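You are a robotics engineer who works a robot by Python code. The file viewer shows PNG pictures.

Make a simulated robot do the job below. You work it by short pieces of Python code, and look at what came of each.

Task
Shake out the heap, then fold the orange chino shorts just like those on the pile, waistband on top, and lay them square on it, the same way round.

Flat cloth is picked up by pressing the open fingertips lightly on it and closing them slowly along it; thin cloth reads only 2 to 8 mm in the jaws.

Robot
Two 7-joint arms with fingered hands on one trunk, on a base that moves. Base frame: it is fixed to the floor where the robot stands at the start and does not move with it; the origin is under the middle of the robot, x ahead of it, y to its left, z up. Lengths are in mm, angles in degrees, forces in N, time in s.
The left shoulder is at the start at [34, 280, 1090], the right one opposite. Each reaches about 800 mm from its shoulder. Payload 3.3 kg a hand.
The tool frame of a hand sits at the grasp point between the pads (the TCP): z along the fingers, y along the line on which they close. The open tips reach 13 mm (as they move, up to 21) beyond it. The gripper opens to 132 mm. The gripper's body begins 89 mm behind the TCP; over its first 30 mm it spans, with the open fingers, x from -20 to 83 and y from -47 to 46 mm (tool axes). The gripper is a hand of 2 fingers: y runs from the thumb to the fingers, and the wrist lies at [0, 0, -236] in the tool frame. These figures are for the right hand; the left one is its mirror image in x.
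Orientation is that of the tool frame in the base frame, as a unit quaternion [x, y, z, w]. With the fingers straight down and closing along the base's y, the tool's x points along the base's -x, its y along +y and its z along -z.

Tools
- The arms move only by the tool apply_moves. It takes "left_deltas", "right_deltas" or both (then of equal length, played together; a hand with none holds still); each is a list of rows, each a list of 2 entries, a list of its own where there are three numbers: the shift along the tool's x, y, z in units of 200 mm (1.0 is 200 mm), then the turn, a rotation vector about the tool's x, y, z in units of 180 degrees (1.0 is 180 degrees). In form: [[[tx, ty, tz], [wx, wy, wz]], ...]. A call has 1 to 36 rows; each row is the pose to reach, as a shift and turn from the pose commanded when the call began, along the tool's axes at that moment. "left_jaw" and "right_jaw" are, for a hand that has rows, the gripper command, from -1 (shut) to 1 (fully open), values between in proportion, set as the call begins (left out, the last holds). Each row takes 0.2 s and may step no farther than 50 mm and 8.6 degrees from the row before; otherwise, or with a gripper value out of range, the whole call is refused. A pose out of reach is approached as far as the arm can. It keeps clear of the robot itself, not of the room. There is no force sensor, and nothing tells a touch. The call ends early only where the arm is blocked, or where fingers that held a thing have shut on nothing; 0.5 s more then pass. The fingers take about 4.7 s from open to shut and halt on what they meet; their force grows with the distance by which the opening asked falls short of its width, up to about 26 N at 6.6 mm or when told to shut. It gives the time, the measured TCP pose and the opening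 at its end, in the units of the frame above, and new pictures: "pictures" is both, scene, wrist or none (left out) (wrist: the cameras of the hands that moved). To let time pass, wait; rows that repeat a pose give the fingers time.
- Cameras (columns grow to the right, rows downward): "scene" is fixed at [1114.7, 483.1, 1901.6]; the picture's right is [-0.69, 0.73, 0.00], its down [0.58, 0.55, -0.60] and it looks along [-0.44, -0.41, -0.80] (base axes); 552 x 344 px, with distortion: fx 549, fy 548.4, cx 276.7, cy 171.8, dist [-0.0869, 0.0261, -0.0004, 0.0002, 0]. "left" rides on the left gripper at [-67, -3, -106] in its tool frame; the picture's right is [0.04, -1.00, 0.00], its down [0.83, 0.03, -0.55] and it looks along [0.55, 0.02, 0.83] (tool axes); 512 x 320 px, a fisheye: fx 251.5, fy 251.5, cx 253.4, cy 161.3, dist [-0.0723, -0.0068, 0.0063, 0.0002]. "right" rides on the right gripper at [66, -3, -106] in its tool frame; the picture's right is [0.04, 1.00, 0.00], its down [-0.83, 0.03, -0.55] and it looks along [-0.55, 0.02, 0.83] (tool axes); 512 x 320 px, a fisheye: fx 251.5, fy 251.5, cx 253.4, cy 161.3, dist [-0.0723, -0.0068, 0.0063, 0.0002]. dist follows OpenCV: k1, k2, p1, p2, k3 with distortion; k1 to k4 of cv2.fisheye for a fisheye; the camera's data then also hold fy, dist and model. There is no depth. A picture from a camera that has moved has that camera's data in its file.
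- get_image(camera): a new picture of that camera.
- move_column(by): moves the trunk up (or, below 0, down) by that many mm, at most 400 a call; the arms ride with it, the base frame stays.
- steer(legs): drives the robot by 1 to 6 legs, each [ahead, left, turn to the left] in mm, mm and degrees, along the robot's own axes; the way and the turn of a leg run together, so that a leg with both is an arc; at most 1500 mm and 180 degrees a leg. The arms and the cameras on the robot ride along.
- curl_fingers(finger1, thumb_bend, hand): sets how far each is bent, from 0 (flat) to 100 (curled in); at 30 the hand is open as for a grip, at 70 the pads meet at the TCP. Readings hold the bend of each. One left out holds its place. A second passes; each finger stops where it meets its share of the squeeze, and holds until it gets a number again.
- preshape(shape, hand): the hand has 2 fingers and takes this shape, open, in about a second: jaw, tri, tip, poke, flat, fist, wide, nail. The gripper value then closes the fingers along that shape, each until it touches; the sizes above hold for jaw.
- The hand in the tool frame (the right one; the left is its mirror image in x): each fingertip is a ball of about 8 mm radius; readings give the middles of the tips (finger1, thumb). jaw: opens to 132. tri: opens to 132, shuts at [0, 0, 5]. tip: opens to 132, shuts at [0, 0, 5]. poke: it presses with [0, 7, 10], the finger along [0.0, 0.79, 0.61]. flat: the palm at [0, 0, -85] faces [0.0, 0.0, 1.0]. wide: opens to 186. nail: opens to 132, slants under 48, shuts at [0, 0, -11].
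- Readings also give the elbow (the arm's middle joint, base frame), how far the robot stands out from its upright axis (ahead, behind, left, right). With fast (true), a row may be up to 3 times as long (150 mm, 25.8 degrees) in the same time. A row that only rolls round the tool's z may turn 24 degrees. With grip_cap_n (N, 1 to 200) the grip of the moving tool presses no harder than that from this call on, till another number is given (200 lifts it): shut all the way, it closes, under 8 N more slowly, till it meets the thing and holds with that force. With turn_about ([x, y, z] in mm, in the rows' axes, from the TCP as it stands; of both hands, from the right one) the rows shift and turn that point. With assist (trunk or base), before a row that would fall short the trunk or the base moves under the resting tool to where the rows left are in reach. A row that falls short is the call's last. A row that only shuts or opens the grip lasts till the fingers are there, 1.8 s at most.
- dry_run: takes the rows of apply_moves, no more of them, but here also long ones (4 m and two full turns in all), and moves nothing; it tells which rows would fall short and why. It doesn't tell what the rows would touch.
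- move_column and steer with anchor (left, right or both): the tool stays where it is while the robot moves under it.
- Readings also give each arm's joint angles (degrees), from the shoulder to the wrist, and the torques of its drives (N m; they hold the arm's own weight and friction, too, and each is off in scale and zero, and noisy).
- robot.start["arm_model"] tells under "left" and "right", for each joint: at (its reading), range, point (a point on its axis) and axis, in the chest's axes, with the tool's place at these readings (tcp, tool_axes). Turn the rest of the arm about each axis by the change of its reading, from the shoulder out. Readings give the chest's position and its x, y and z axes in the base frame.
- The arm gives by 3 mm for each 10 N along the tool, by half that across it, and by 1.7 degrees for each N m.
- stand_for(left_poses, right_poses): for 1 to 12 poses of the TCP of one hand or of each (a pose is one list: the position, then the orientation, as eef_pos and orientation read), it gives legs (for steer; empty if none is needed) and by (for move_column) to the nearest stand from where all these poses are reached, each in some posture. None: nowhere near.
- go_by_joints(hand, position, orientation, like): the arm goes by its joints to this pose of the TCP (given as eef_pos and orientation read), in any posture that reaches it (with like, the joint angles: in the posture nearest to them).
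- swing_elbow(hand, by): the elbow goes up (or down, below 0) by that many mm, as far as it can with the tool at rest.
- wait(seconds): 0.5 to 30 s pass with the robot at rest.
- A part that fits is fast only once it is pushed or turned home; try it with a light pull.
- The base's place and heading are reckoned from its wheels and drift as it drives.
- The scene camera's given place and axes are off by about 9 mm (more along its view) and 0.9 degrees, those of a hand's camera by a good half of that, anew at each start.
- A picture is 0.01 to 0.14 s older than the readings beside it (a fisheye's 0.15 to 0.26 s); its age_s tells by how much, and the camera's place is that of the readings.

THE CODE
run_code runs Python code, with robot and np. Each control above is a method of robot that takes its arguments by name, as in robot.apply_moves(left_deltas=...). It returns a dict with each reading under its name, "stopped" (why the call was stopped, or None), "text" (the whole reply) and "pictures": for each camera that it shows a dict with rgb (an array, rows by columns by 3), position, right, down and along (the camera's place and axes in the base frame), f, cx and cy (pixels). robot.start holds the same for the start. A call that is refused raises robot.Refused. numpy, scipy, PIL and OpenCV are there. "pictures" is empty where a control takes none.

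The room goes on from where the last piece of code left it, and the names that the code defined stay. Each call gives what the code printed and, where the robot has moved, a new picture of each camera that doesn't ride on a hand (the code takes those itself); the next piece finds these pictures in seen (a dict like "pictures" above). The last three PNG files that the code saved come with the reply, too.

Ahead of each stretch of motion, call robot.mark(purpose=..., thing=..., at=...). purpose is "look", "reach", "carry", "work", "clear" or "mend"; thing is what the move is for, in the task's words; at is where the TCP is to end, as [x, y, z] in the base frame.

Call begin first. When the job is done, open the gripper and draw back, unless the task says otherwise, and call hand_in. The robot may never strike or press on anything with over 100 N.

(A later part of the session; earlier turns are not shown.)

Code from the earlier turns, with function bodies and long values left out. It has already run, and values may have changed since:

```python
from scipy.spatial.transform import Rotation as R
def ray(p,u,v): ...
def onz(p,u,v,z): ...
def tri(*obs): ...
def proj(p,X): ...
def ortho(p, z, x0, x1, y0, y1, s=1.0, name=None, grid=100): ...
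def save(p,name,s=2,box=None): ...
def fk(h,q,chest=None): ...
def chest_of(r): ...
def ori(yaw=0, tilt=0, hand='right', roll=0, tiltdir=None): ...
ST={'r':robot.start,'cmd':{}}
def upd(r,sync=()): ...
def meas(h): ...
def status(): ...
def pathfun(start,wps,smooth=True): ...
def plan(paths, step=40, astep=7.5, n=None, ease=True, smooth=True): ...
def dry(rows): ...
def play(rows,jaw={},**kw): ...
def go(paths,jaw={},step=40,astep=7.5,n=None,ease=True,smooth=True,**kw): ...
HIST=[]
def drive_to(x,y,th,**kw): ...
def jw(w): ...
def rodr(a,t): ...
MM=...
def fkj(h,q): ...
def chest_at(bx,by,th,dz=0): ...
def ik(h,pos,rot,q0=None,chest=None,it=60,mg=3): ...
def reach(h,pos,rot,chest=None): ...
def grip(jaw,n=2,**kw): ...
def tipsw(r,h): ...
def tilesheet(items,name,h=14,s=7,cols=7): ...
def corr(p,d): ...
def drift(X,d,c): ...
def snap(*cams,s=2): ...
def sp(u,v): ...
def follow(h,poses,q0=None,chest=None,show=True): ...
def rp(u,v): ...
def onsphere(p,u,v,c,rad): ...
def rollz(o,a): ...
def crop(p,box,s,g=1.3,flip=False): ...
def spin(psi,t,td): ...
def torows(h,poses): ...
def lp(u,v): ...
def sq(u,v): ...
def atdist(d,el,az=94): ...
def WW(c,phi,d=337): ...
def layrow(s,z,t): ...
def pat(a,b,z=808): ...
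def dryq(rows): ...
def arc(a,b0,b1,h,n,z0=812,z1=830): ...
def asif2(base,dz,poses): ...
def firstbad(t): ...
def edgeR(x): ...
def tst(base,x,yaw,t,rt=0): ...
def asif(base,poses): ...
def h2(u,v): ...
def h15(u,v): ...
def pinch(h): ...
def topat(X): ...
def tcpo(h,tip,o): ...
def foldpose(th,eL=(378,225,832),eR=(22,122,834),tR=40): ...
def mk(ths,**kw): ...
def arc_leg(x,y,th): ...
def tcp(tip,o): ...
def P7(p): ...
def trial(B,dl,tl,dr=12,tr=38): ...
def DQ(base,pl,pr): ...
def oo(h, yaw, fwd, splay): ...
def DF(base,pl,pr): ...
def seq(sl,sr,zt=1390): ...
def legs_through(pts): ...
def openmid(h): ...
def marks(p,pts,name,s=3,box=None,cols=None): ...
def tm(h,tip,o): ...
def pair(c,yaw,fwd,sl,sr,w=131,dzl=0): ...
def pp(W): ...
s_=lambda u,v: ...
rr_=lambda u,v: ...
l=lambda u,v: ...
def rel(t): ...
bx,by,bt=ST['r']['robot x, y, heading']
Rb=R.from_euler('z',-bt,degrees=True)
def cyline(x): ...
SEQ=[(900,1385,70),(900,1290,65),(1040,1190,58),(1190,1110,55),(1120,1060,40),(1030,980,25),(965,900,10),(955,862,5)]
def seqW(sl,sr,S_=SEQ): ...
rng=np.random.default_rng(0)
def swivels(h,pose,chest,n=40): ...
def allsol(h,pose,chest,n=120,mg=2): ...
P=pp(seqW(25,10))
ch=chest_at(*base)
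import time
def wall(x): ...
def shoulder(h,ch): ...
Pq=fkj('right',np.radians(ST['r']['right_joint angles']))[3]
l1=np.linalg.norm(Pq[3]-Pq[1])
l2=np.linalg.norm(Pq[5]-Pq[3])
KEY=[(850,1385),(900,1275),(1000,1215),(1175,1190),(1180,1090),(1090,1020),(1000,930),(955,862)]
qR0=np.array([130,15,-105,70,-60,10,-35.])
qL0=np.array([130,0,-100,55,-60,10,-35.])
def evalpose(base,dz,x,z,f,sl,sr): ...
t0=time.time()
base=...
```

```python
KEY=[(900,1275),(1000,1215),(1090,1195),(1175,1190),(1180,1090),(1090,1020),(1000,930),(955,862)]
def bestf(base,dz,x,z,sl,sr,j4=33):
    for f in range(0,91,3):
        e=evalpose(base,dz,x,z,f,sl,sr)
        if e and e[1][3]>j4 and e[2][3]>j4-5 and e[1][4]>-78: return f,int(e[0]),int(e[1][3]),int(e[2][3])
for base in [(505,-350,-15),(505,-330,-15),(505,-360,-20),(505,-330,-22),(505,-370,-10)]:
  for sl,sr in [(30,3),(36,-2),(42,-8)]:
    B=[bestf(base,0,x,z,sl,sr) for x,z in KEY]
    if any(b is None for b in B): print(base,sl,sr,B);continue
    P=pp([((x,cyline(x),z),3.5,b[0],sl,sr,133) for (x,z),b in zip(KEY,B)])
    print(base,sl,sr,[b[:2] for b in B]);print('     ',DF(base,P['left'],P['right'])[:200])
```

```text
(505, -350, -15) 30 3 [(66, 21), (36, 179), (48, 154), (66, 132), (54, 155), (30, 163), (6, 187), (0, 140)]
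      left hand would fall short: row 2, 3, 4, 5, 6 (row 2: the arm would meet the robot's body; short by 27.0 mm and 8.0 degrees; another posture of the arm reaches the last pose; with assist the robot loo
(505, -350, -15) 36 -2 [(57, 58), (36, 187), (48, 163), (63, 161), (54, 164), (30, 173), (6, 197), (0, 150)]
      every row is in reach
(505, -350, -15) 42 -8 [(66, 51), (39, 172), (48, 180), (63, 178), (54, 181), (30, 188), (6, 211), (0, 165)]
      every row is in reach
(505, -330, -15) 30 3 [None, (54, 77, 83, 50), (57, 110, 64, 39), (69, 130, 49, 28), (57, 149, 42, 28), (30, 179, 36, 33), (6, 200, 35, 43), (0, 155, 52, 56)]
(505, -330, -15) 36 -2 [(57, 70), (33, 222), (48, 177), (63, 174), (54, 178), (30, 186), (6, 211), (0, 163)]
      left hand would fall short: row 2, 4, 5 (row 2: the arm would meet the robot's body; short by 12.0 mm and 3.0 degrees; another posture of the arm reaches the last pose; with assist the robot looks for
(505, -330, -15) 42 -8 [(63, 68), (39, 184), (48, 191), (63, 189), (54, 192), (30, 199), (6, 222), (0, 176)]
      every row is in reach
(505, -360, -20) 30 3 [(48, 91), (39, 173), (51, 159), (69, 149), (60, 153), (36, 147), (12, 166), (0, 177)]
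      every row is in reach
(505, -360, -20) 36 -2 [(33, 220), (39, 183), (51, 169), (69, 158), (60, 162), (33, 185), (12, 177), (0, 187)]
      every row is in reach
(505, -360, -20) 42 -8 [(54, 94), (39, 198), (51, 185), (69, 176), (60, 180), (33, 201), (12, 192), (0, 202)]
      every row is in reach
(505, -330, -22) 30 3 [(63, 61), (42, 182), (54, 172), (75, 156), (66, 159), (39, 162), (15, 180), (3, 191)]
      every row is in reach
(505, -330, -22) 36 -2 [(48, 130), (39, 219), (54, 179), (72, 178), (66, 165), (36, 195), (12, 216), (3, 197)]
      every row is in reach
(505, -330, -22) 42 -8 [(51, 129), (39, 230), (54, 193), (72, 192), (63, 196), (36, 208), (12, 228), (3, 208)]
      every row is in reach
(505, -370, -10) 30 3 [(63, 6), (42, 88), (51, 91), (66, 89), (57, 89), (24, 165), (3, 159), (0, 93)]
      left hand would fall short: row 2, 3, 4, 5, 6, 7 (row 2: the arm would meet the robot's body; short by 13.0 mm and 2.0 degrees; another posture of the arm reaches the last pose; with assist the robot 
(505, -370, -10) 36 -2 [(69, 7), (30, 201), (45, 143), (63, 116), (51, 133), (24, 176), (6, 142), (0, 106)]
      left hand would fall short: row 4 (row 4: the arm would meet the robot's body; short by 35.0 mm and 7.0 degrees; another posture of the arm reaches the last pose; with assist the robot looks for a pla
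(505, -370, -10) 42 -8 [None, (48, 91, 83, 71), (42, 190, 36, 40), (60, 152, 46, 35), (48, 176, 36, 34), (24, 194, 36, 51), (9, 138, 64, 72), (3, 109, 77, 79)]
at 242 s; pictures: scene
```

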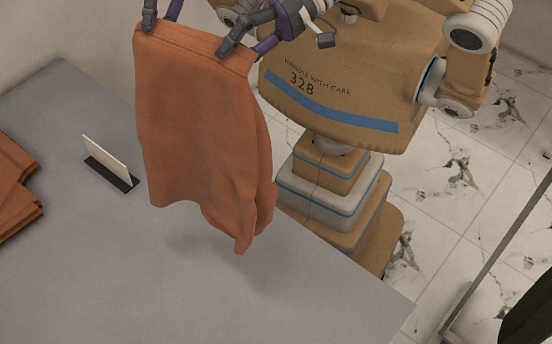

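```python
SL,SR=29,4
B1=(400,-365,-20);B2=(500,-365,-20)
for x,z in [(880,1365),(870,1365),(880,1275),(900,1265)]:
    print(x,z,[(f,int(e[0]),int(e[1][3]),int(e[1][4]),int(e[2][3])) for f in range(30,91,6) for e in [evalpose(B1,0,x,z,f,SL,SR)] if e])
for x,z in [(1000,1265),(1000,1215),(1090,1195),(1175,1190),(1180,1090),(1090,1020),(1000,930),(955,862)]:
    print('B2',x,z,[(f,int(e[0]),int(e[1][3]),int(e[1][4]),int(e[2][3])) for f in range(0,91,6) for e in [evalpose(B2,0,x,z,f,SL,SR)] if e][:4])
```

```text
880 1365 [(72, 84, 71, -54, 43), (78, 61, 81, -49, 55), (84, 44, 88, -43, 63), (90, 29, 94, -37, 70)]
870 1365 [(72, 79, 73, -55, 44), (78, 57, 83, -50, 56), (84, 40, 91, -44, 64), (90, 26, 97, -38, 70)]
880 1275 [(42, 203, 28, -63, 43), (48, 148, 48, -68, 35), (54, 105, 65, -63, 49), (60, 76, 77, -59, 59), (66, 54, 87, -54, 67), (72, 37, 94, -49, 73), (78, 22, 101, -44, 78), (84, 10, 106, -37, 83), (90, 0, 110, -29, 86)]
900 1265 [(42, 206, 25, -57, 38), (48, 157, 44, -66, 37), (54, 111, 62, -61, 51), (60, 81, 74, -56, 60), (66, 58, 84, -52, 68), (72, 40, 91, -47, 74), (78, 26, 98, -41, 79), (84, 14, 103, -34, 83), (90, 4, 106, -25, 86)]
B2 1000 1265 [(42, 203, 25, -58, 33), (48, 152, 44, -66, 41), (54, 107, 62, -61, 53), (60, 77, 74, -57, 62)]
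B2 1000 1215 [(36, 200, 28, -63, 39), (42, 145, 48, -67, 52), (48, 103, 65, -63, 61), (54, 74, 77, -58, 69)]
B2 1090 1195 [(48, 192, 22, -49, 48), (54, 136, 46, -50, 58), (60, 101, 60, -45, 66), (66, 76, 70, -39, 72)]
B2 1175 1190 [(66, 188, 16, -30, 54), (72, 135, 39, -27, 61), (78, 110, 49, -19, 66), (84, 95, 55, -11, 70)]
B2 1180 1090 [(60, 162, 27, -31, 61), (66, 123, 44, -25, 67), (72, 102, 52, -17, 71), (78, 89, 57, -9, 73)]
B2 1090 1020 [(30, 198, 19, -43, 61), (36, 150, 40, -52, 68), (42, 109, 57, -48, 74), (48, 82, 68, -42, 79)]
B2 1000 930 [(12, 171, 37, -66, 74), (18, 120, 57, -63, 80), (24, 86, 71, -59, 84), (30, 62, 81, -54, 88)]
B2 955 862 [(0, 181, 36, -68, 76), (6, 127, 56, -67, 82), (12, 90, 70, -63, 86), (18, 64, 81, -59, 90)]
at 242 s; pictures: none, as the robot has not moved
```

```python
B1=(400,-320,-21);B2=(503,-350,-21)
def ev(base,c,f,yaw=3.5,sl=None,sr=None,dzl=0):
    ch=chest_at(*base,0);P=pair(c,yaw,f,sl or SL,sr or SR,133,dzl)
    qr,er,Er=ik('right',*P['right'],qR0,ch,it=30,mg=3);ql,el,El=ik('left',*P['left'],qL0,ch,it=30,mg=3)
    return (f,int(Er[1]-wall(Er[0])),int(qr[3]),int(ql[3])) if max(er,el)<1 else None
def scan(base,c,**k): print(c,[e for f in range(0,91,4) for e in [ev(base,c,f,**k)] if e][:5])
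scan(B1,(880,-600,1350));scan(B1,(890,-600,1265))
for x,z in [(993,1265),(1090,1215),(1175,1190),(1180,1090),(1090,1020),(1000,930),(955,862)]: scan(B2,(x,round(cyline(x)),z))
def rel_to_now(base,c,yaw):
    bx,by,bt=ST['r']['robot x, y, heading'];Rz=R.from_euler('z',bt-base[2],degrees=True)
    return Rz.apply(np.array(c,float)-[base[0],base[1],0])+[bx,by,0],yaw+bt-base[2]
Wall=[(B1,(880,-600,1350),70),(B1,(890,-600,1265),52),(B2,(1090,-620,1215),60),(B2,(1175,-615,1190),76),(B2,(1180,-615,1090),66),(B2,(1090,-620,1020),38),(B2,(1000,-626,930),16),(B2,(955,-628,862),5)]
W=[(*rel_to_now(b,c,3.5),f,SL,SR,133) for b,c,f in Wall]
rows=plan(pp(W),step=45,astep=8);print(len(rows['left']));print(dryq(rows))
print(W[0])
```

```text
(880, -600, 1350) [(72, 119, 73, 46), (76, 104, 80, 53), (80, 91, 85, 59), (84, 81, 90, 64), (88, 71, 94, 68)]
(890, -600, 1265) [(44, 233, 30, 43), (48, 194, 45, 34), (52, 162, 57, 44), (56, 139, 67, 52), (60, 120, 74, 58)]
(993, -626, 1265) [(44, 198, 31, 39), (48, 159, 45, 36), (52, 127, 58, 46), (56, 104, 67, 53), (60, 85, 75, 59)]
(1090, -620, 1215) [(48, 208, 16, 35), (52, 193, 24, 45), (56, 153, 41, 52), (60, 126, 53, 58), (64, 105, 61, 63)]
(1175, -615, 1190) [(68, 184, 21, 54), (72, 150, 36, 58), (76, 130, 44, 62), (80, 117, 49, 65), (84, 107, 53, 68)]
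(1180, -615, 1090) [(60, 181, 22, 59), (64, 148, 36, 63), (68, 128, 45, 66), (72, 115, 50, 69), (76, 105, 54, 71)]
(1090, -620, 1020) [(32, 202, 20, 61), (36, 165, 36, 66), (40, 133, 50, 70), (44, 111, 59, 74), (48, 94, 66, 77)]
(1000, -626, 930) [(12, 186, 34, 72), (16, 148, 49, 76), (20, 120, 60, 79), (24, 98, 69, 82), (28, 81, 76, 85)]
(955, -628, 862) [(0, 192, 35, 74), (4, 157, 47, 78), (8, 127, 59, 81), (12, 103, 68, 84), (16, 84, 76, 86)]
24
every row is in reach
(array([ 809.46080242,  -40.90102222, 1350.        ]), 36.5, 70, 29, 4, 133)
at 242 s; pictures: scene
```

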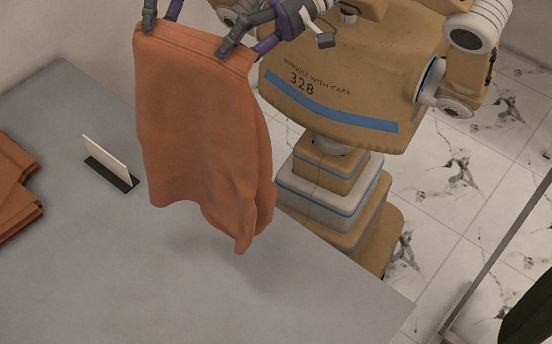

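```python
robot.mark(purpose='carry',thing='orange chino shorts',at=[880,-600,1350])
c,yw=rel_to_now(B1,(880,-600,1352),3.5)
rows=plan(pp([(c,yw,71,SL,SR,134)]),step=30,astep=5);print(len(rows['left']),dryq(rows))
play(rows);status();r=ST['r'];print(r['right_elbow'],r['stands out'])
bx,by,bt=r['robot x, y, heading'];Er=R.from_euler('z',B1[2]-bt,degrees=True).apply(np.array(r['right_elbow'])-[bx,by,0])+[B1[0],B1[1],0];print('elbow at B1',Er.round(),Er[1]-wall(Er[0]))
S,L,Rr=snap('scene','left','right',s=2)
```

```text
6 every row is in reach
left [762.2, 4.7, 1336.3] cmd [ 762.3    9.  1336.1] w 10.6 q [159. -18. -99.  47. -74.   1. -17.] tips [[0.6, -7.5, -0.5], [-1.0, -26.8, 4.0]]
right [840.2, -101.6, 1339.3] cmd [ 842.4  -99.8 1337.9] w 9.2 q [150.  29. -98.  72. -55.  13. -55.] tips [[-0.2, -7.6, 1.0], [0.2, -25.2, 3.7]]
t 244.1 stopped None base [254.4, -67.5, 12.0] chest [272.9, -65.5, 1089.6] [0.9754, 0.2094, -0.0689]
[521.0, -415.0, 1310.0] [590.0, 300.0, 340.0, 470.0]
elbow at B1 [ 434. -757. 1310.] 123.70156037916718
at 246 s; pictures: scene, scene.png, left.png, right.png
```

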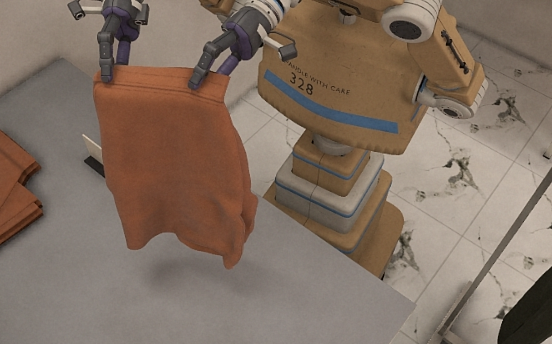

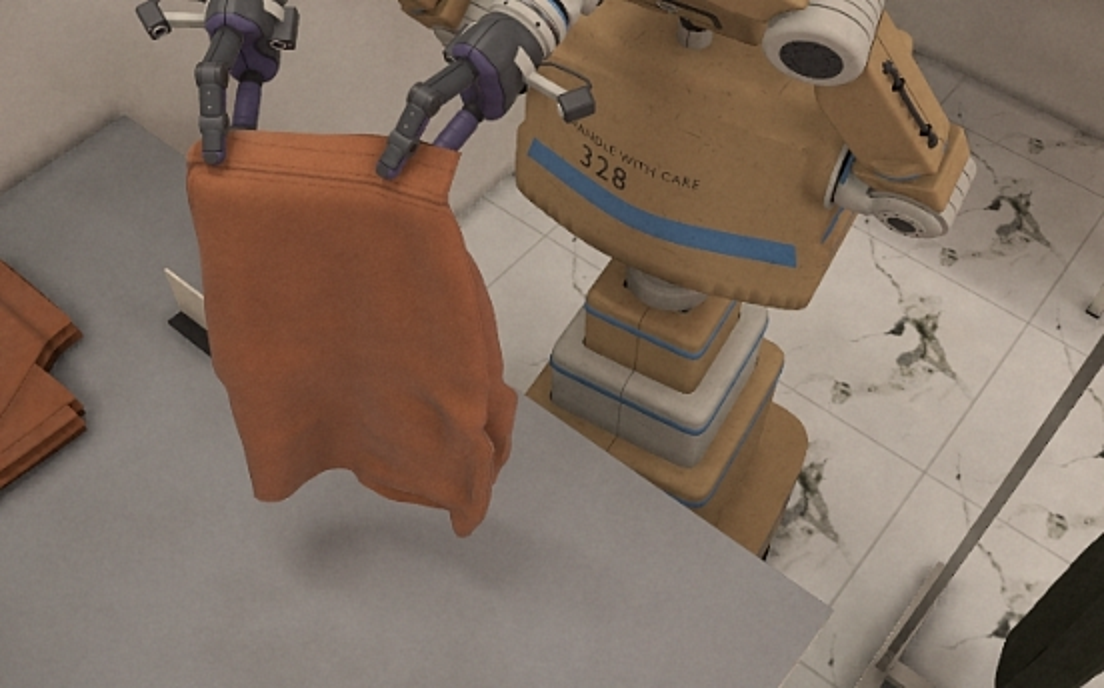

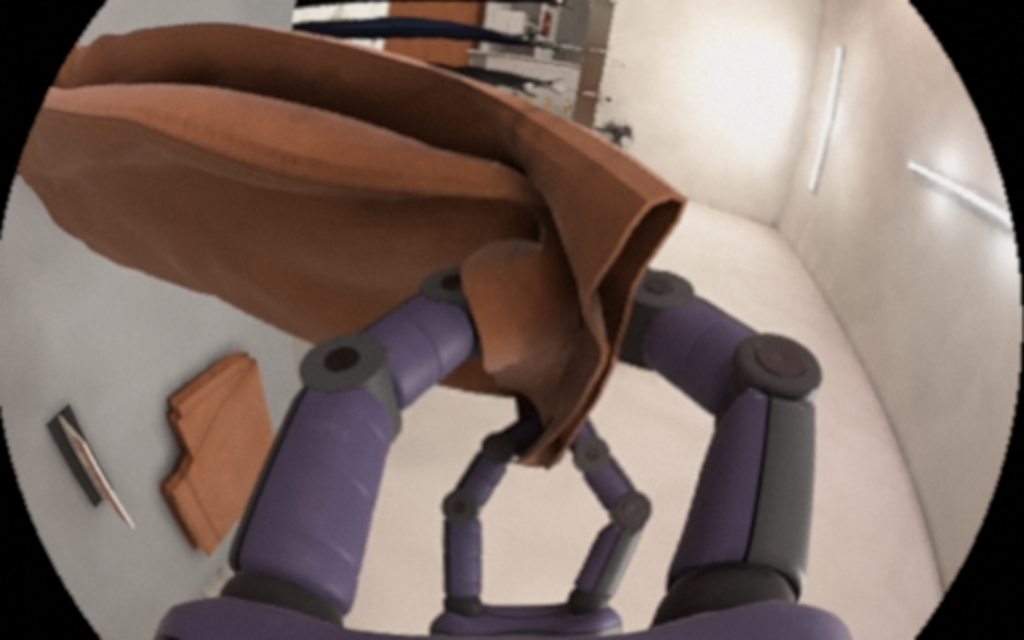

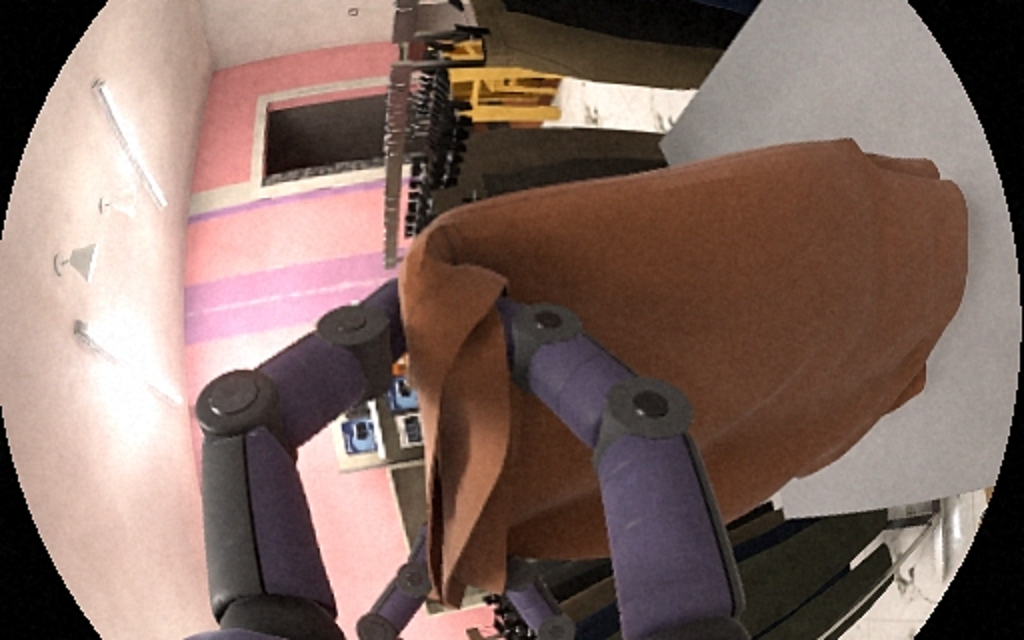

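```python
lg=legs_through([(290,-250,8),B1]);print(lg)
r=robot.steer(legs=lg);upd(r);print(r['stopped'])
# carry the commanded poses along with the base
def resync():
    for h in('left','right'): ST['cmd'][h]=meas(h)
old=dict(ST['cmd']);resync();status();print(r['right_elbow'],r['stands out'])
robot.wait(seconds=1.0)
S,L,Rr=snap('scene','left','right',s=2)
```

```text
[[3.3690477217545984, -185.94704955612508, -4.0], [118.4777527491646, -57.711739211383566, -29.0]]
None
left [864.1, -533.0, 1337.4] cmd [ 864.1 -533.  1337.4] w 10.6 q [159. -18. -99.  47. -75.   1. -17.] tips [[0.6, -7.5, -0.5], [-1.0, -26.8, 4.0]]
right [872.3, -664.9, 1340.0] cmd [ 872.3 -664.9 1340. ] w 9.2 q [150.  29. -97.  72. -55.  13. -55.] tips [[-0.2, -7.6, 1.0], [0.2, -25.2, 3.7]]
t 250.6 stopped None base [398.5, -320.0, -20.6] chest [415.3, -327.9, 1089.6] [0.9333, -0.3525, -0.0682]
[434.0, -757.0, 1310.0] [590.0, 310.0, 340.0, 460.0]
at 254 s; pictures: scene, scene.png, left.png, right.png
```

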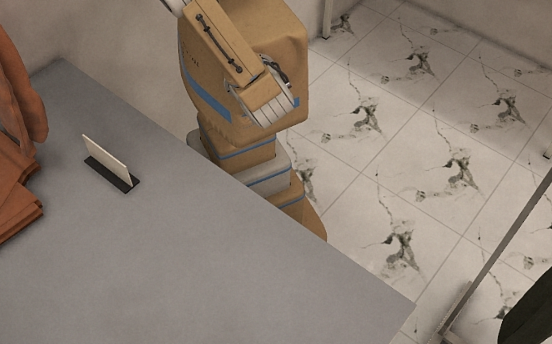

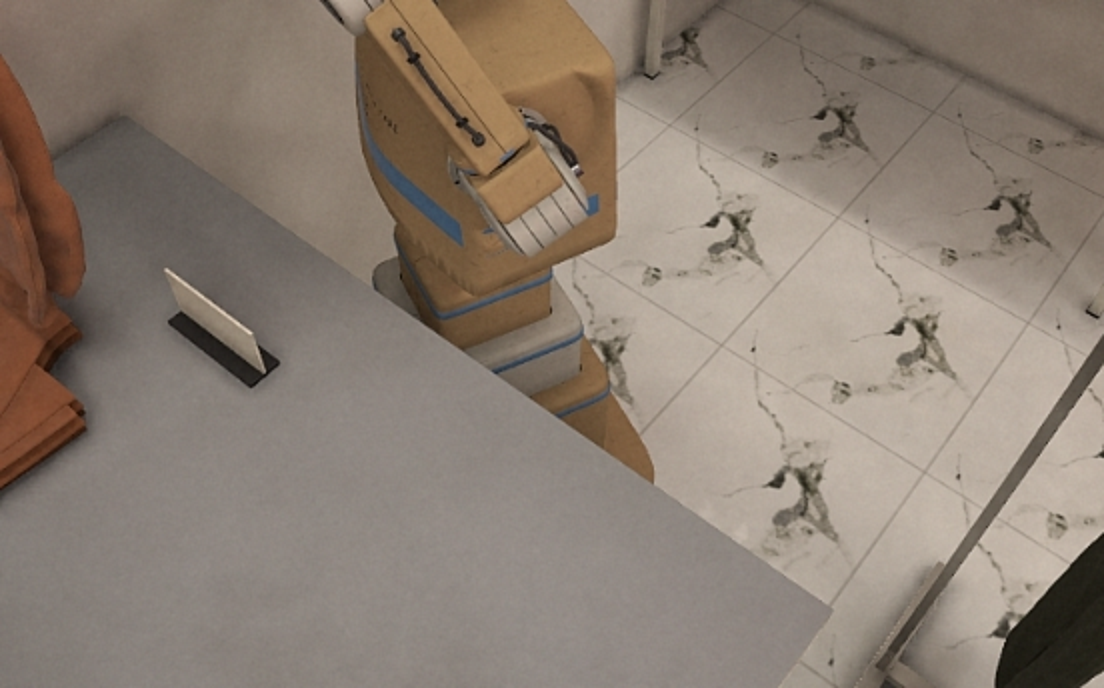

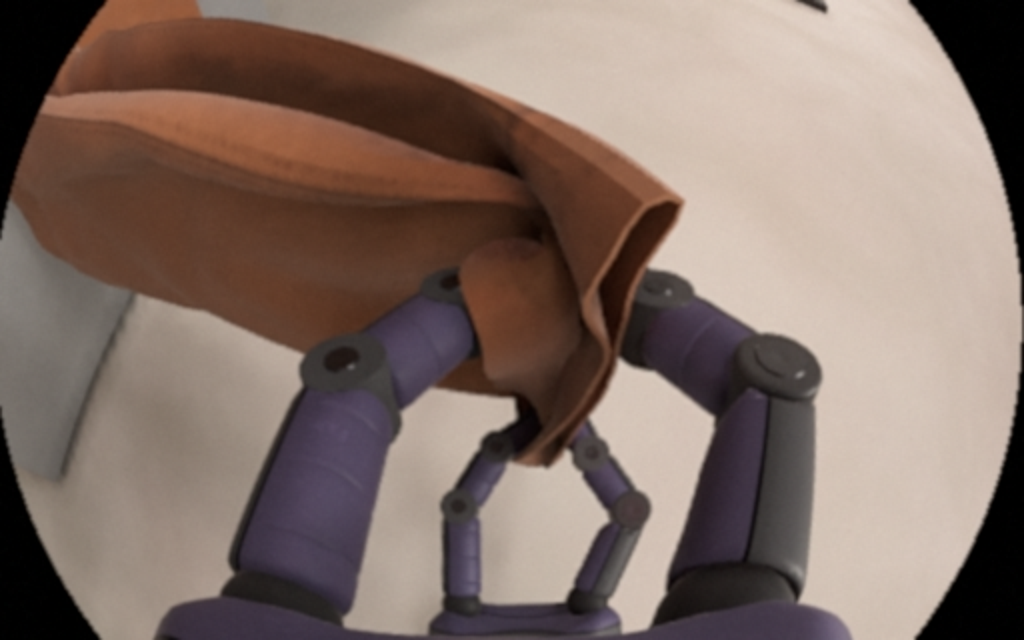

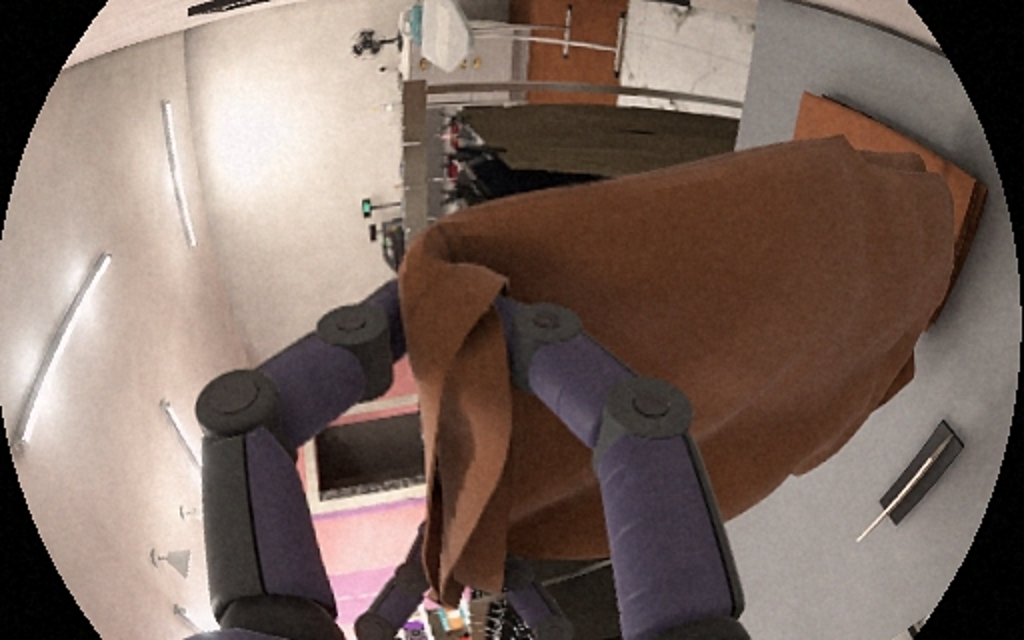

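```python
S,L,Rr=snap('scene','left','right',s=0)
print(pinch('left').round(1),pinch('right').round(1),np.linalg.norm(pinch('left')-pinch('right')))
PILE=np.array([(923,-715,840),(908,-521,840),(1185,-691,840),(1165,-418,840),(975,-420,835)],float)
marks(Rr,PILE,'r.png',6,(360,0,512,200));marks(S,PILE,'s.png',4.5,(0,0,160,260))
```

```text
[ 871.2 -533.3 1353.1] [ 879.8 -664.1 1354.8] 131.13770947632784
at 256 s; pictures: r.png, s.png
```

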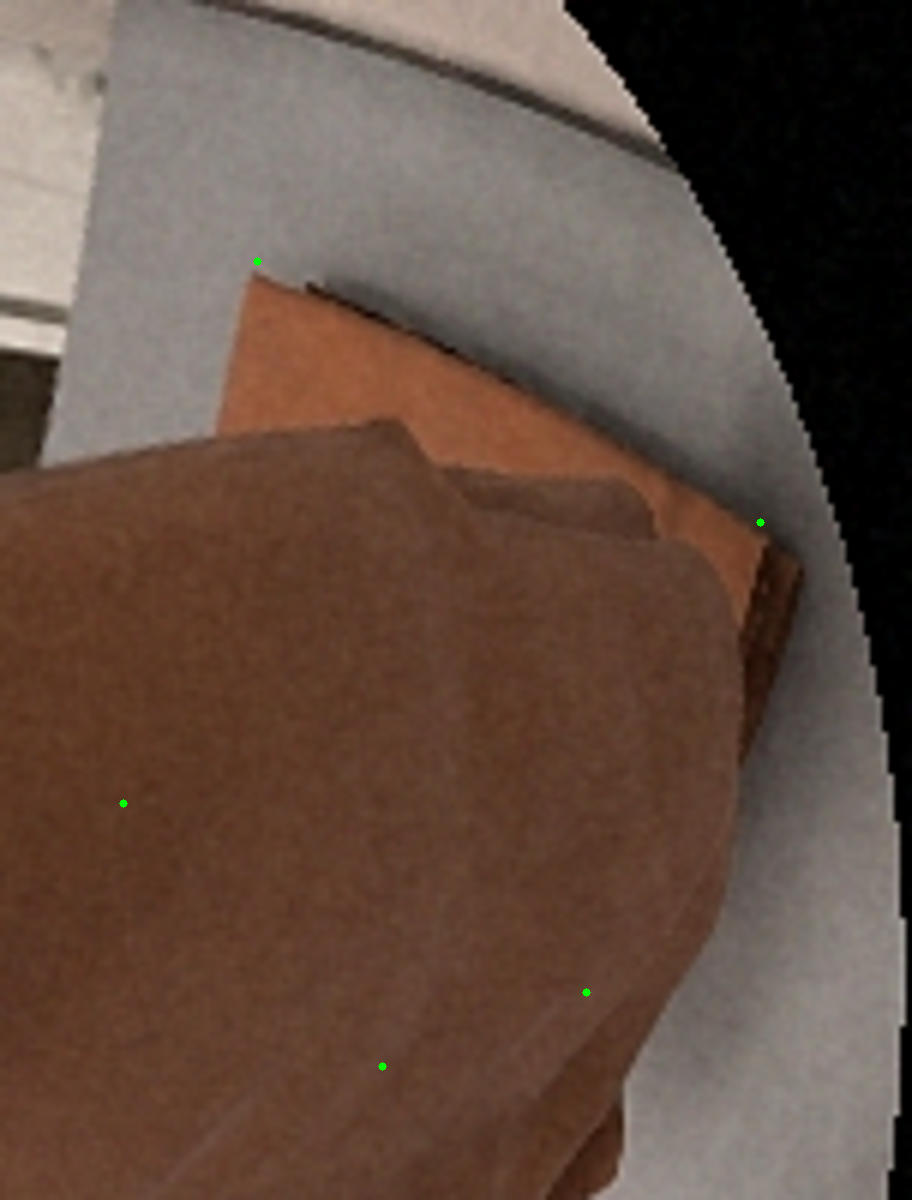

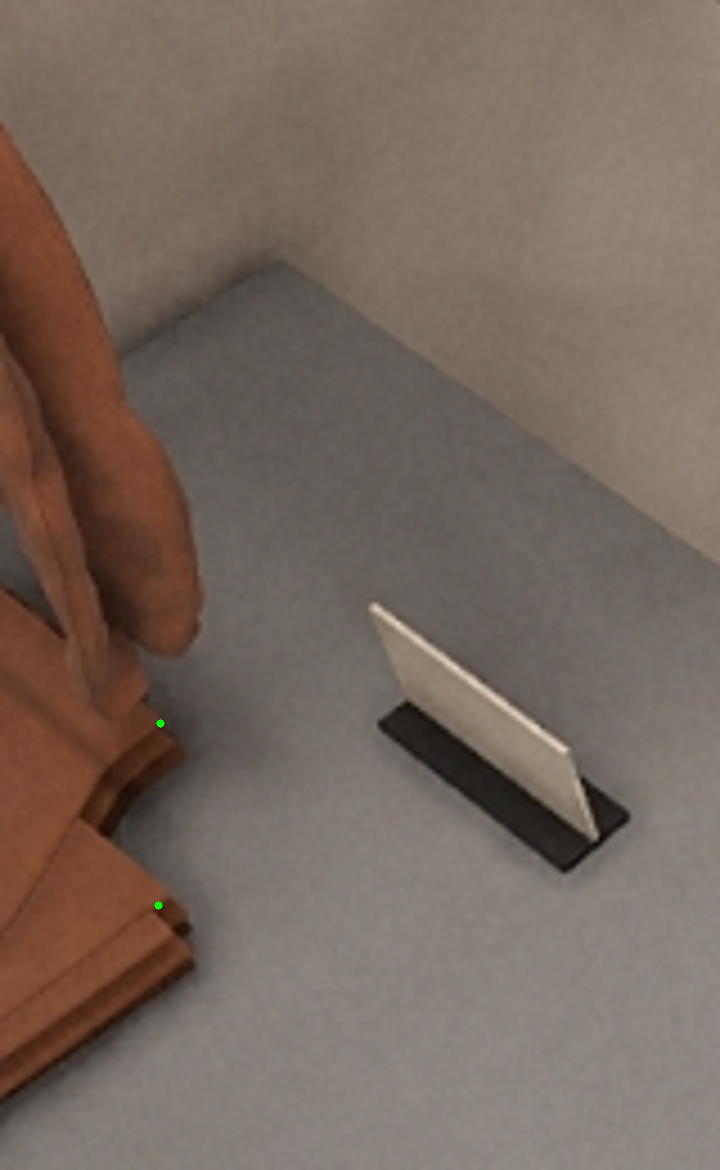

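```python
rr_=lambda u,v:(Rr,360+u/6-.5,v/6-.5);s_=lambda u,v:(S,u/4.5-.5,v/4.5-.5)
for z in(835,842,850): print(z,'waist right',onz(*rr_(768,538),z).round(),'far right',onz(*rr_(253,270),z).round())
print('bottom near right',onz(*rr_(805,572),800).round())
print('table edge',[onz(*rr_(u,v),800).round().tolist() for u,v in((200,8),(450,82),(665,168))],'wall at table height',[onz(*rr_(u,v),800).round().tolist() for u,v in((235,0),(450,68),(665,155))])
print('upper outer hem',tri(s_(100,715),rr_(620,1178)))
for z in(835,842): print('scene waist left',onz(*s_(148,692),z).round(),'hem corner',onz(*s_(155,908),z).round())
print('inner hem upper',onz(*rr_(630,480),930).round(),'lower',onz(*rr_(690,545),925).round())
print('lower leg outer bottom',onz(*s_(175,657),935).round())
```

```text
835 waist right [ 919. -712.  835.] far right [1190. -686.  835.]
842 waist right [ 917. -712.  842.] far right [1185. -687.  842.]
850 waist right [ 915. -713.  850.] far right [1179. -687.  850.]
bottom near right [ 908. -709.  800.]
table edge [[1281.0, -805.0, 800.0], [1128.0, -814.0, 800.0], [1015.0, -823.0, 800.0]] wall at table height [[1259.0, -815.0, 800.0], [1130.0, -821.0, 800.0], [1016.0, -828.0, 800.0]]
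upper outer hem (array([ 890.1, -506.2,  876.5]), [45.6, 45.6])
scene waist left [ 899. -550.  835.] hem corner [ 977. -420.  835.]
scene waist left [ 901. -544.  842.] hem corner [ 978. -414.  842.]
inner hem upper [ 948. -705.  930.] lower [ 922. -699.  925.]
lower leg outer bottom [ 897. -465.  935.]
at 256 s; pictures: none, as the robot has not moved
```

```python
sc=[p for c,p in HIST if c=='scene'];S0=sc[-6]
marks(S0,PILE,'s.png',8,(0,115,70,255))
ortho(S0,840,860,1160,-740,-380,s=2.6,name='o1.png',grid=50)
ll=[p for c,p in HIST if c=='left'];save(ll[-3],'l.png',8,box=(65,165,150,290))
```

```text
at 256 s; pictures: s.png, o1.png, l.png
```

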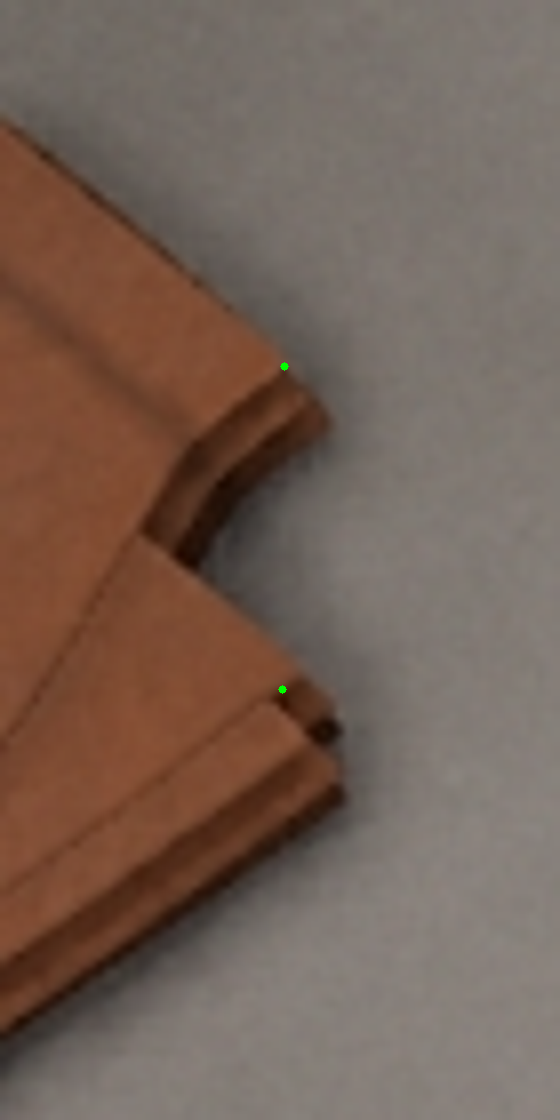

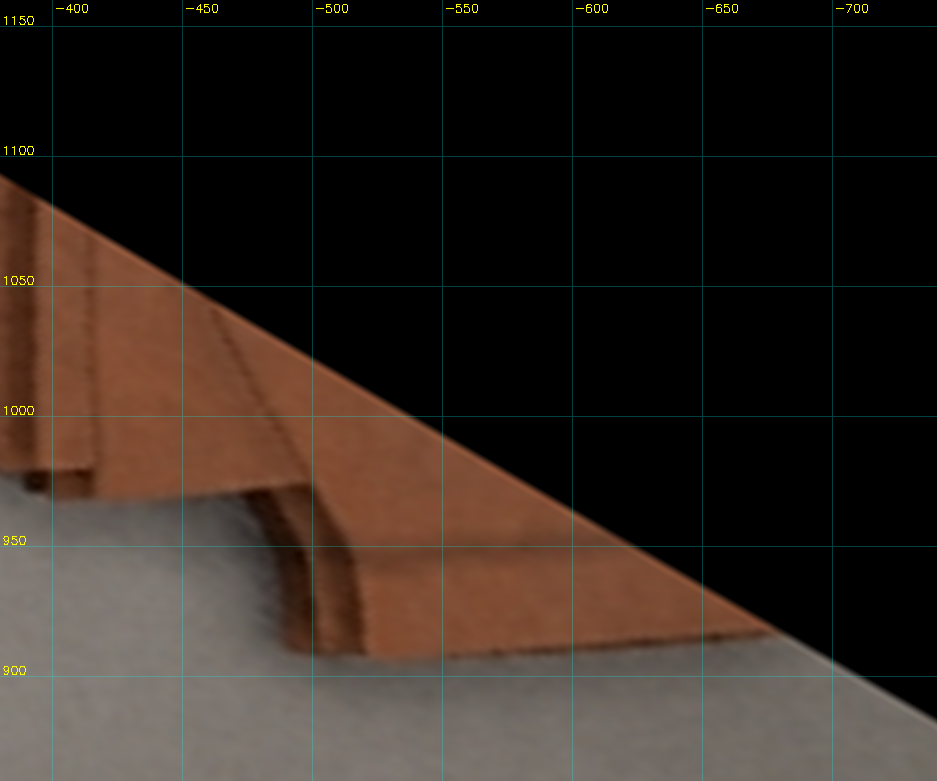

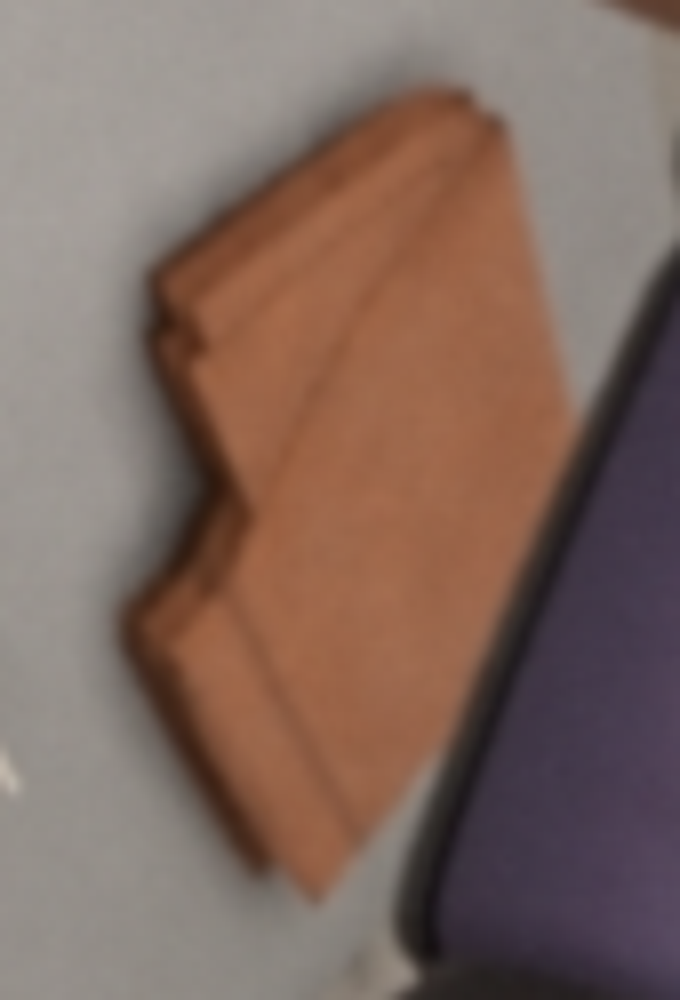

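```python
Bn=tuple(ST['r']['robot x, y, heading']);WG=131.2
def wall(x): return -828+(x-1016)*.075 if x>640 else -856+(x-640)*.06
for c in[(845,-605,1245),(855,-605,1245),(860,-600,1300)]: scan(Bn,c)
for c in[(948,-635,1245)]: scan(B2,c)
```

```text
(845, -605, 1245) [(36, 221, 35, 48), (40, 181, 48, 44), (44, 149, 60, 44), (48, 124, 70, 51), (52, 105, 78, 57)]
(855, -605, 1245) [(36, 228, 32, 48), (40, 192, 43, 44), (44, 157, 57, 41), (48, 130, 67, 49), (52, 110, 75, 55)]
(860, -600, 1300) [(56, 136, 64, 43), (60, 115, 73, 48), (64, 98, 80, 54), (68, 83, 86, 60), (72, 71, 92, 65)]
(948, -635, 1245) [(36, 185, 35, 46), (40, 146, 48, 42), (44, 113, 60, 45), (48, 89, 70, 52), (52, 69, 78, 58)]
at 256 s; pictures: none, as the robot has not moved
```

```python
rows=plan(pp([((862,-602,1300),3.5,57,SL,SR,WG),((848,-605,1246),3.5,43,SL,SR,WG)]),step=20,astep=5);t=dryq(rows);print(len(rows['left']),t)
def elb(): 
    E=ST['r']['right_elbow'];print('right elbow',E,'to wall',round(E[1]-wall(E[0])),'pinches',pinch('left').round(),pinch('right').round())
if 'short' not in t:
    robot.mark(purpose='carry',thing='orange chino shorts',at=[848,-605,1246])
    play(rows);status();elb()
S,L,Rr=snap('scene','left','right',s=2)
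```

```text
8 every row is in reach
left [830.1, -540.3, 1235.1] cmd [ 829.2 -539.3 1235.8] w 10.4 q [ 158.  -18. -104.   50.  -73.   27.   -0.] tips [[-0.1, -8.6, 1.3], [-1.0, -26.8, 4.0]]
right [838.7, -671.3, 1237.8] cmd [ 837.9 -671.3 1237.6] w 9.2 q [ 152.   17. -110.   56.  -73.   38.  -64.] tips [[-0.2, -7.6, 1.0], [0.2, -25.2, 3.7]]
t 258.9 stopped None base [398.3, -319.9, -20.6] chest [415.7, -328.3, 1089.6] [0.9335, -0.352, -0.0689]
right elbow [462.0, -706.0, 1327.0] to wall 161 pinches [ 845. -540. 1245.] [ 852. -670. 1247.]
at 260 s; pictures: scene, scene.png, left.png, right.png
```

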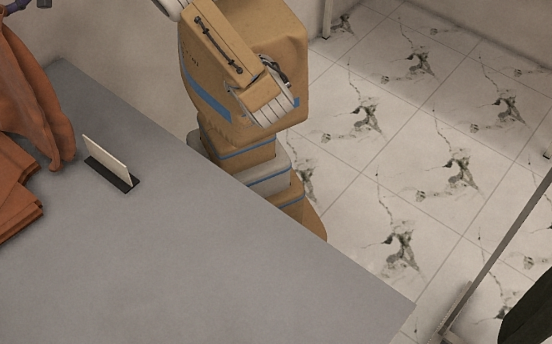

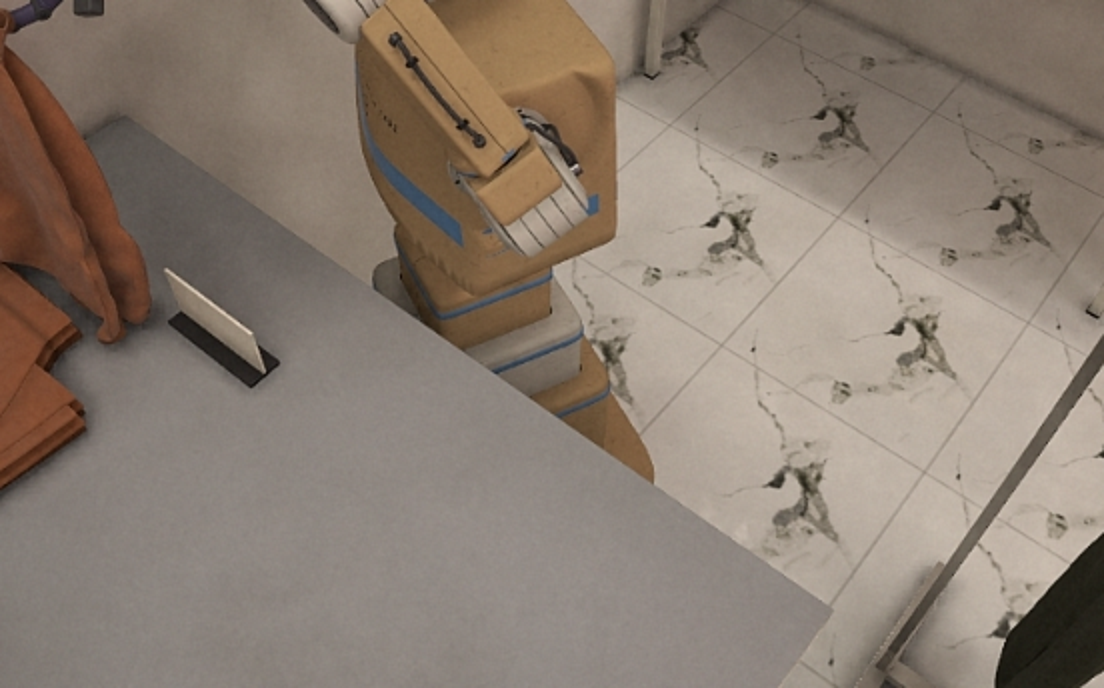

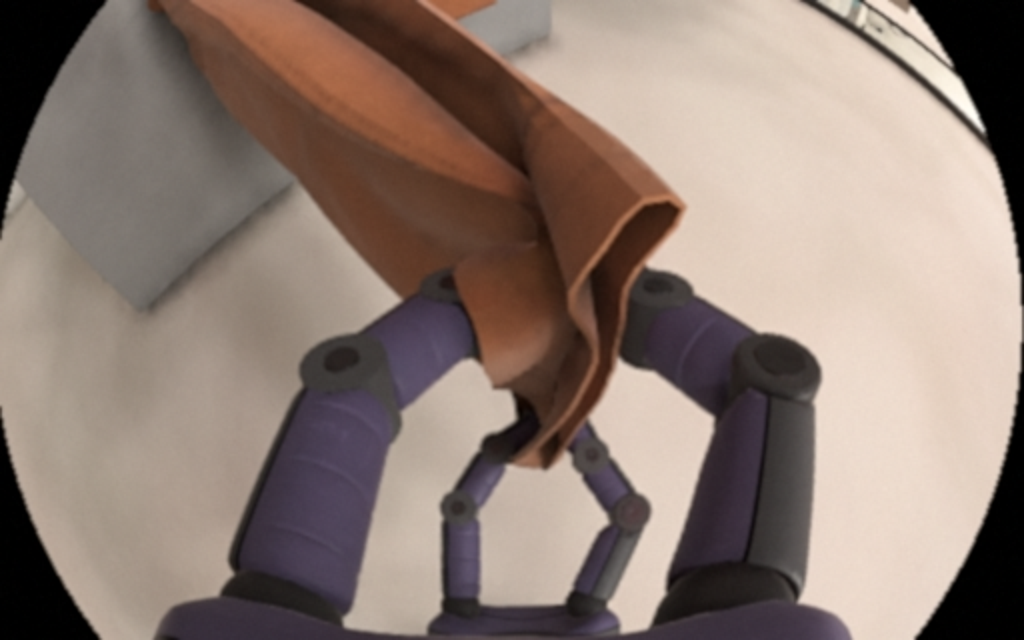

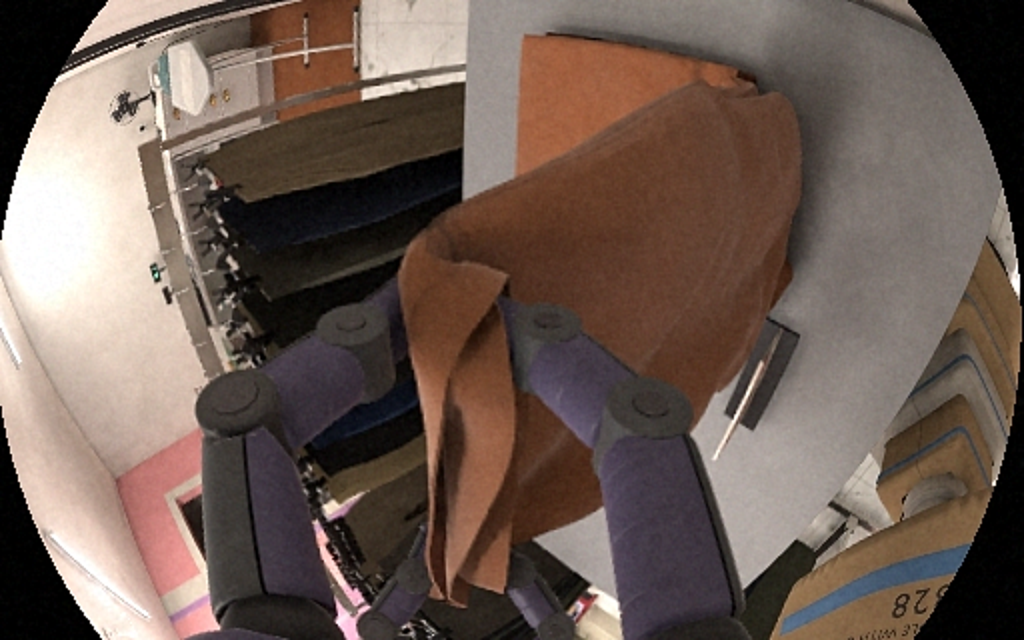

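```python
for B2 in [(502,-322,-20.6),(502,-335,-20.6)]:
    print(B2)
    for c in[(1060,-600,1230),(1170,-595,1195),(1180,-597,1090),(1090,-606,1020),(1000,-616,930),(955,-621,862)]: scan(B2,c)
    Wall=[(B2,(1060,-600,1230),56),(B2,(1170,-595,1195),72),(B2,(1180,-597,1090),65),(B2,(1090,-606,1020),38),(B2,(1000,-616,930),16),(B2,(955,-621,862),5)]
    W=[(*rel_to_now(b,c,4.5),f,SL,SR,WG) for b,c,f in Wall]
    rows=plan(pp(W),step=35,astep=6);print(len(rows['left']),dryq(rows))
```

```text
(502, -322, -20.6)
(1060, -600, 1230) [(48, 214, 23, 32), (52, 175, 39, 43), (56, 144, 52, 51), (60, 121, 61, 57), (64, 103, 69, 62)]
(1170, -595, 1195) [(64, 213, 12, 43), (68, 189, 25, 50), (72, 158, 38, 55), (76, 139, 46, 59), (80, 126, 51, 62)]
(1180, -597, 1090) [(60, 197, 20, 54), (64, 161, 36, 58), (68, 141, 44, 62), (72, 128, 50, 64), (76, 118, 53, 66)]
(1090, -606, 1020) [(32, 213, 19, 54), (36, 178, 35, 60), (40, 145, 49, 64), (44, 122, 58, 68), (48, 104, 65, 71)]
(1000, -616, 930) [(12, 198, 33, 64), (16, 160, 47, 68), (20, 131, 59, 72), (24, 109, 67, 75), (28, 90, 75, 78)]
(955, -621, 862) [(4, 169, 45, 70), (8, 137, 57, 73), (12, 113, 66, 76), (16, 93, 74, 79), (20, 77, 81, 81)]
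22 every row is in reach
(502, -335, -20.6)
(1060, -600, 1230) [(48, 206, 25, 41), (52, 165, 41, 49), (56, 135, 54, 56), (60, 113, 63, 62), (64, 95, 70, 67)]
(1170, -595, 1195) [(64, 208, 13, 49), (68, 177, 27, 55), (72, 148, 40, 59), (76, 130, 47, 63), (80, 117, 52, 66)]
(1180, -597, 1090) [(56, 205, 12, 54), (60, 183, 24, 59), (64, 151, 38, 63), (68, 132, 45, 66), (72, 119, 51, 69)]
(1090, -606, 1020) [(32, 205, 21, 60), (36, 167, 37, 65), (40, 136, 50, 69), (44, 113, 59, 72), (48, 96, 66, 75)]
(1000, -616, 930) [(12, 188, 34, 69), (16, 150, 49, 73), (20, 121, 60, 76), (24, 99, 69, 80), (28, 81, 76, 82)]
(955, -621, 862) [(4, 159, 47, 74), (8, 128, 58, 78), (12, 103, 68, 81), (16, 84, 75, 83), (20, 68, 82, 85)]
22 every row is in reach
at 260 s; pictures: scene
```

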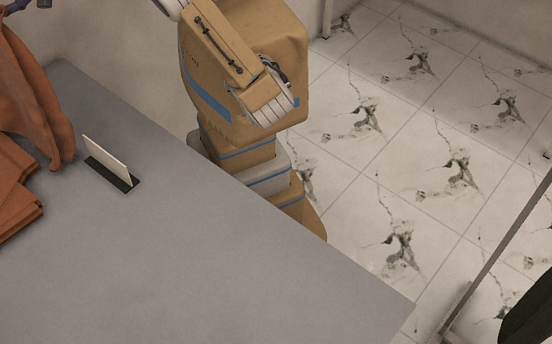

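```python
robot.mark(purpose='work',thing='orange chino shorts',at=[948,-606,1246])
r=robot.steer(legs=legs_through([(497,-321,-20.6)]));upd(r);print(r['stopped']);resync();status();elb()
S,L,Rr=snap('scene','left','right',s=2)
```

```text
None
left [930.7, -542.5, 1234.0] cmd [ 930.7 -542.5 1234. ] w 10.4 q [ 158.  -18. -104.   50.  -73.   27.   -0.] tips [[-0.1, -8.6, 1.3], [-1.0, -26.8, 4.0]]
right [939.7, -673.1, 1236.6] cmd [ 939.7 -673.1 1236.6] w 9.2 q [ 152.   17. -110.   56.  -73.   38.  -64.] tips [[-0.2, -7.6, 1.0], [0.2, -25.2, 3.7]]
t 262.1 stopped None base [500.2, -319.0, -20.5] chest [516.2, -329.6, 1089.5] [0.9333, -0.3522, -0.0694]
right elbow [562.0, -708.0, 1326.0] to wall 153 pinches [ 945. -542. 1244.] [ 953. -672. 1246.]
at 264 s; pictures: scene, scene.png, left.png, right.png
```

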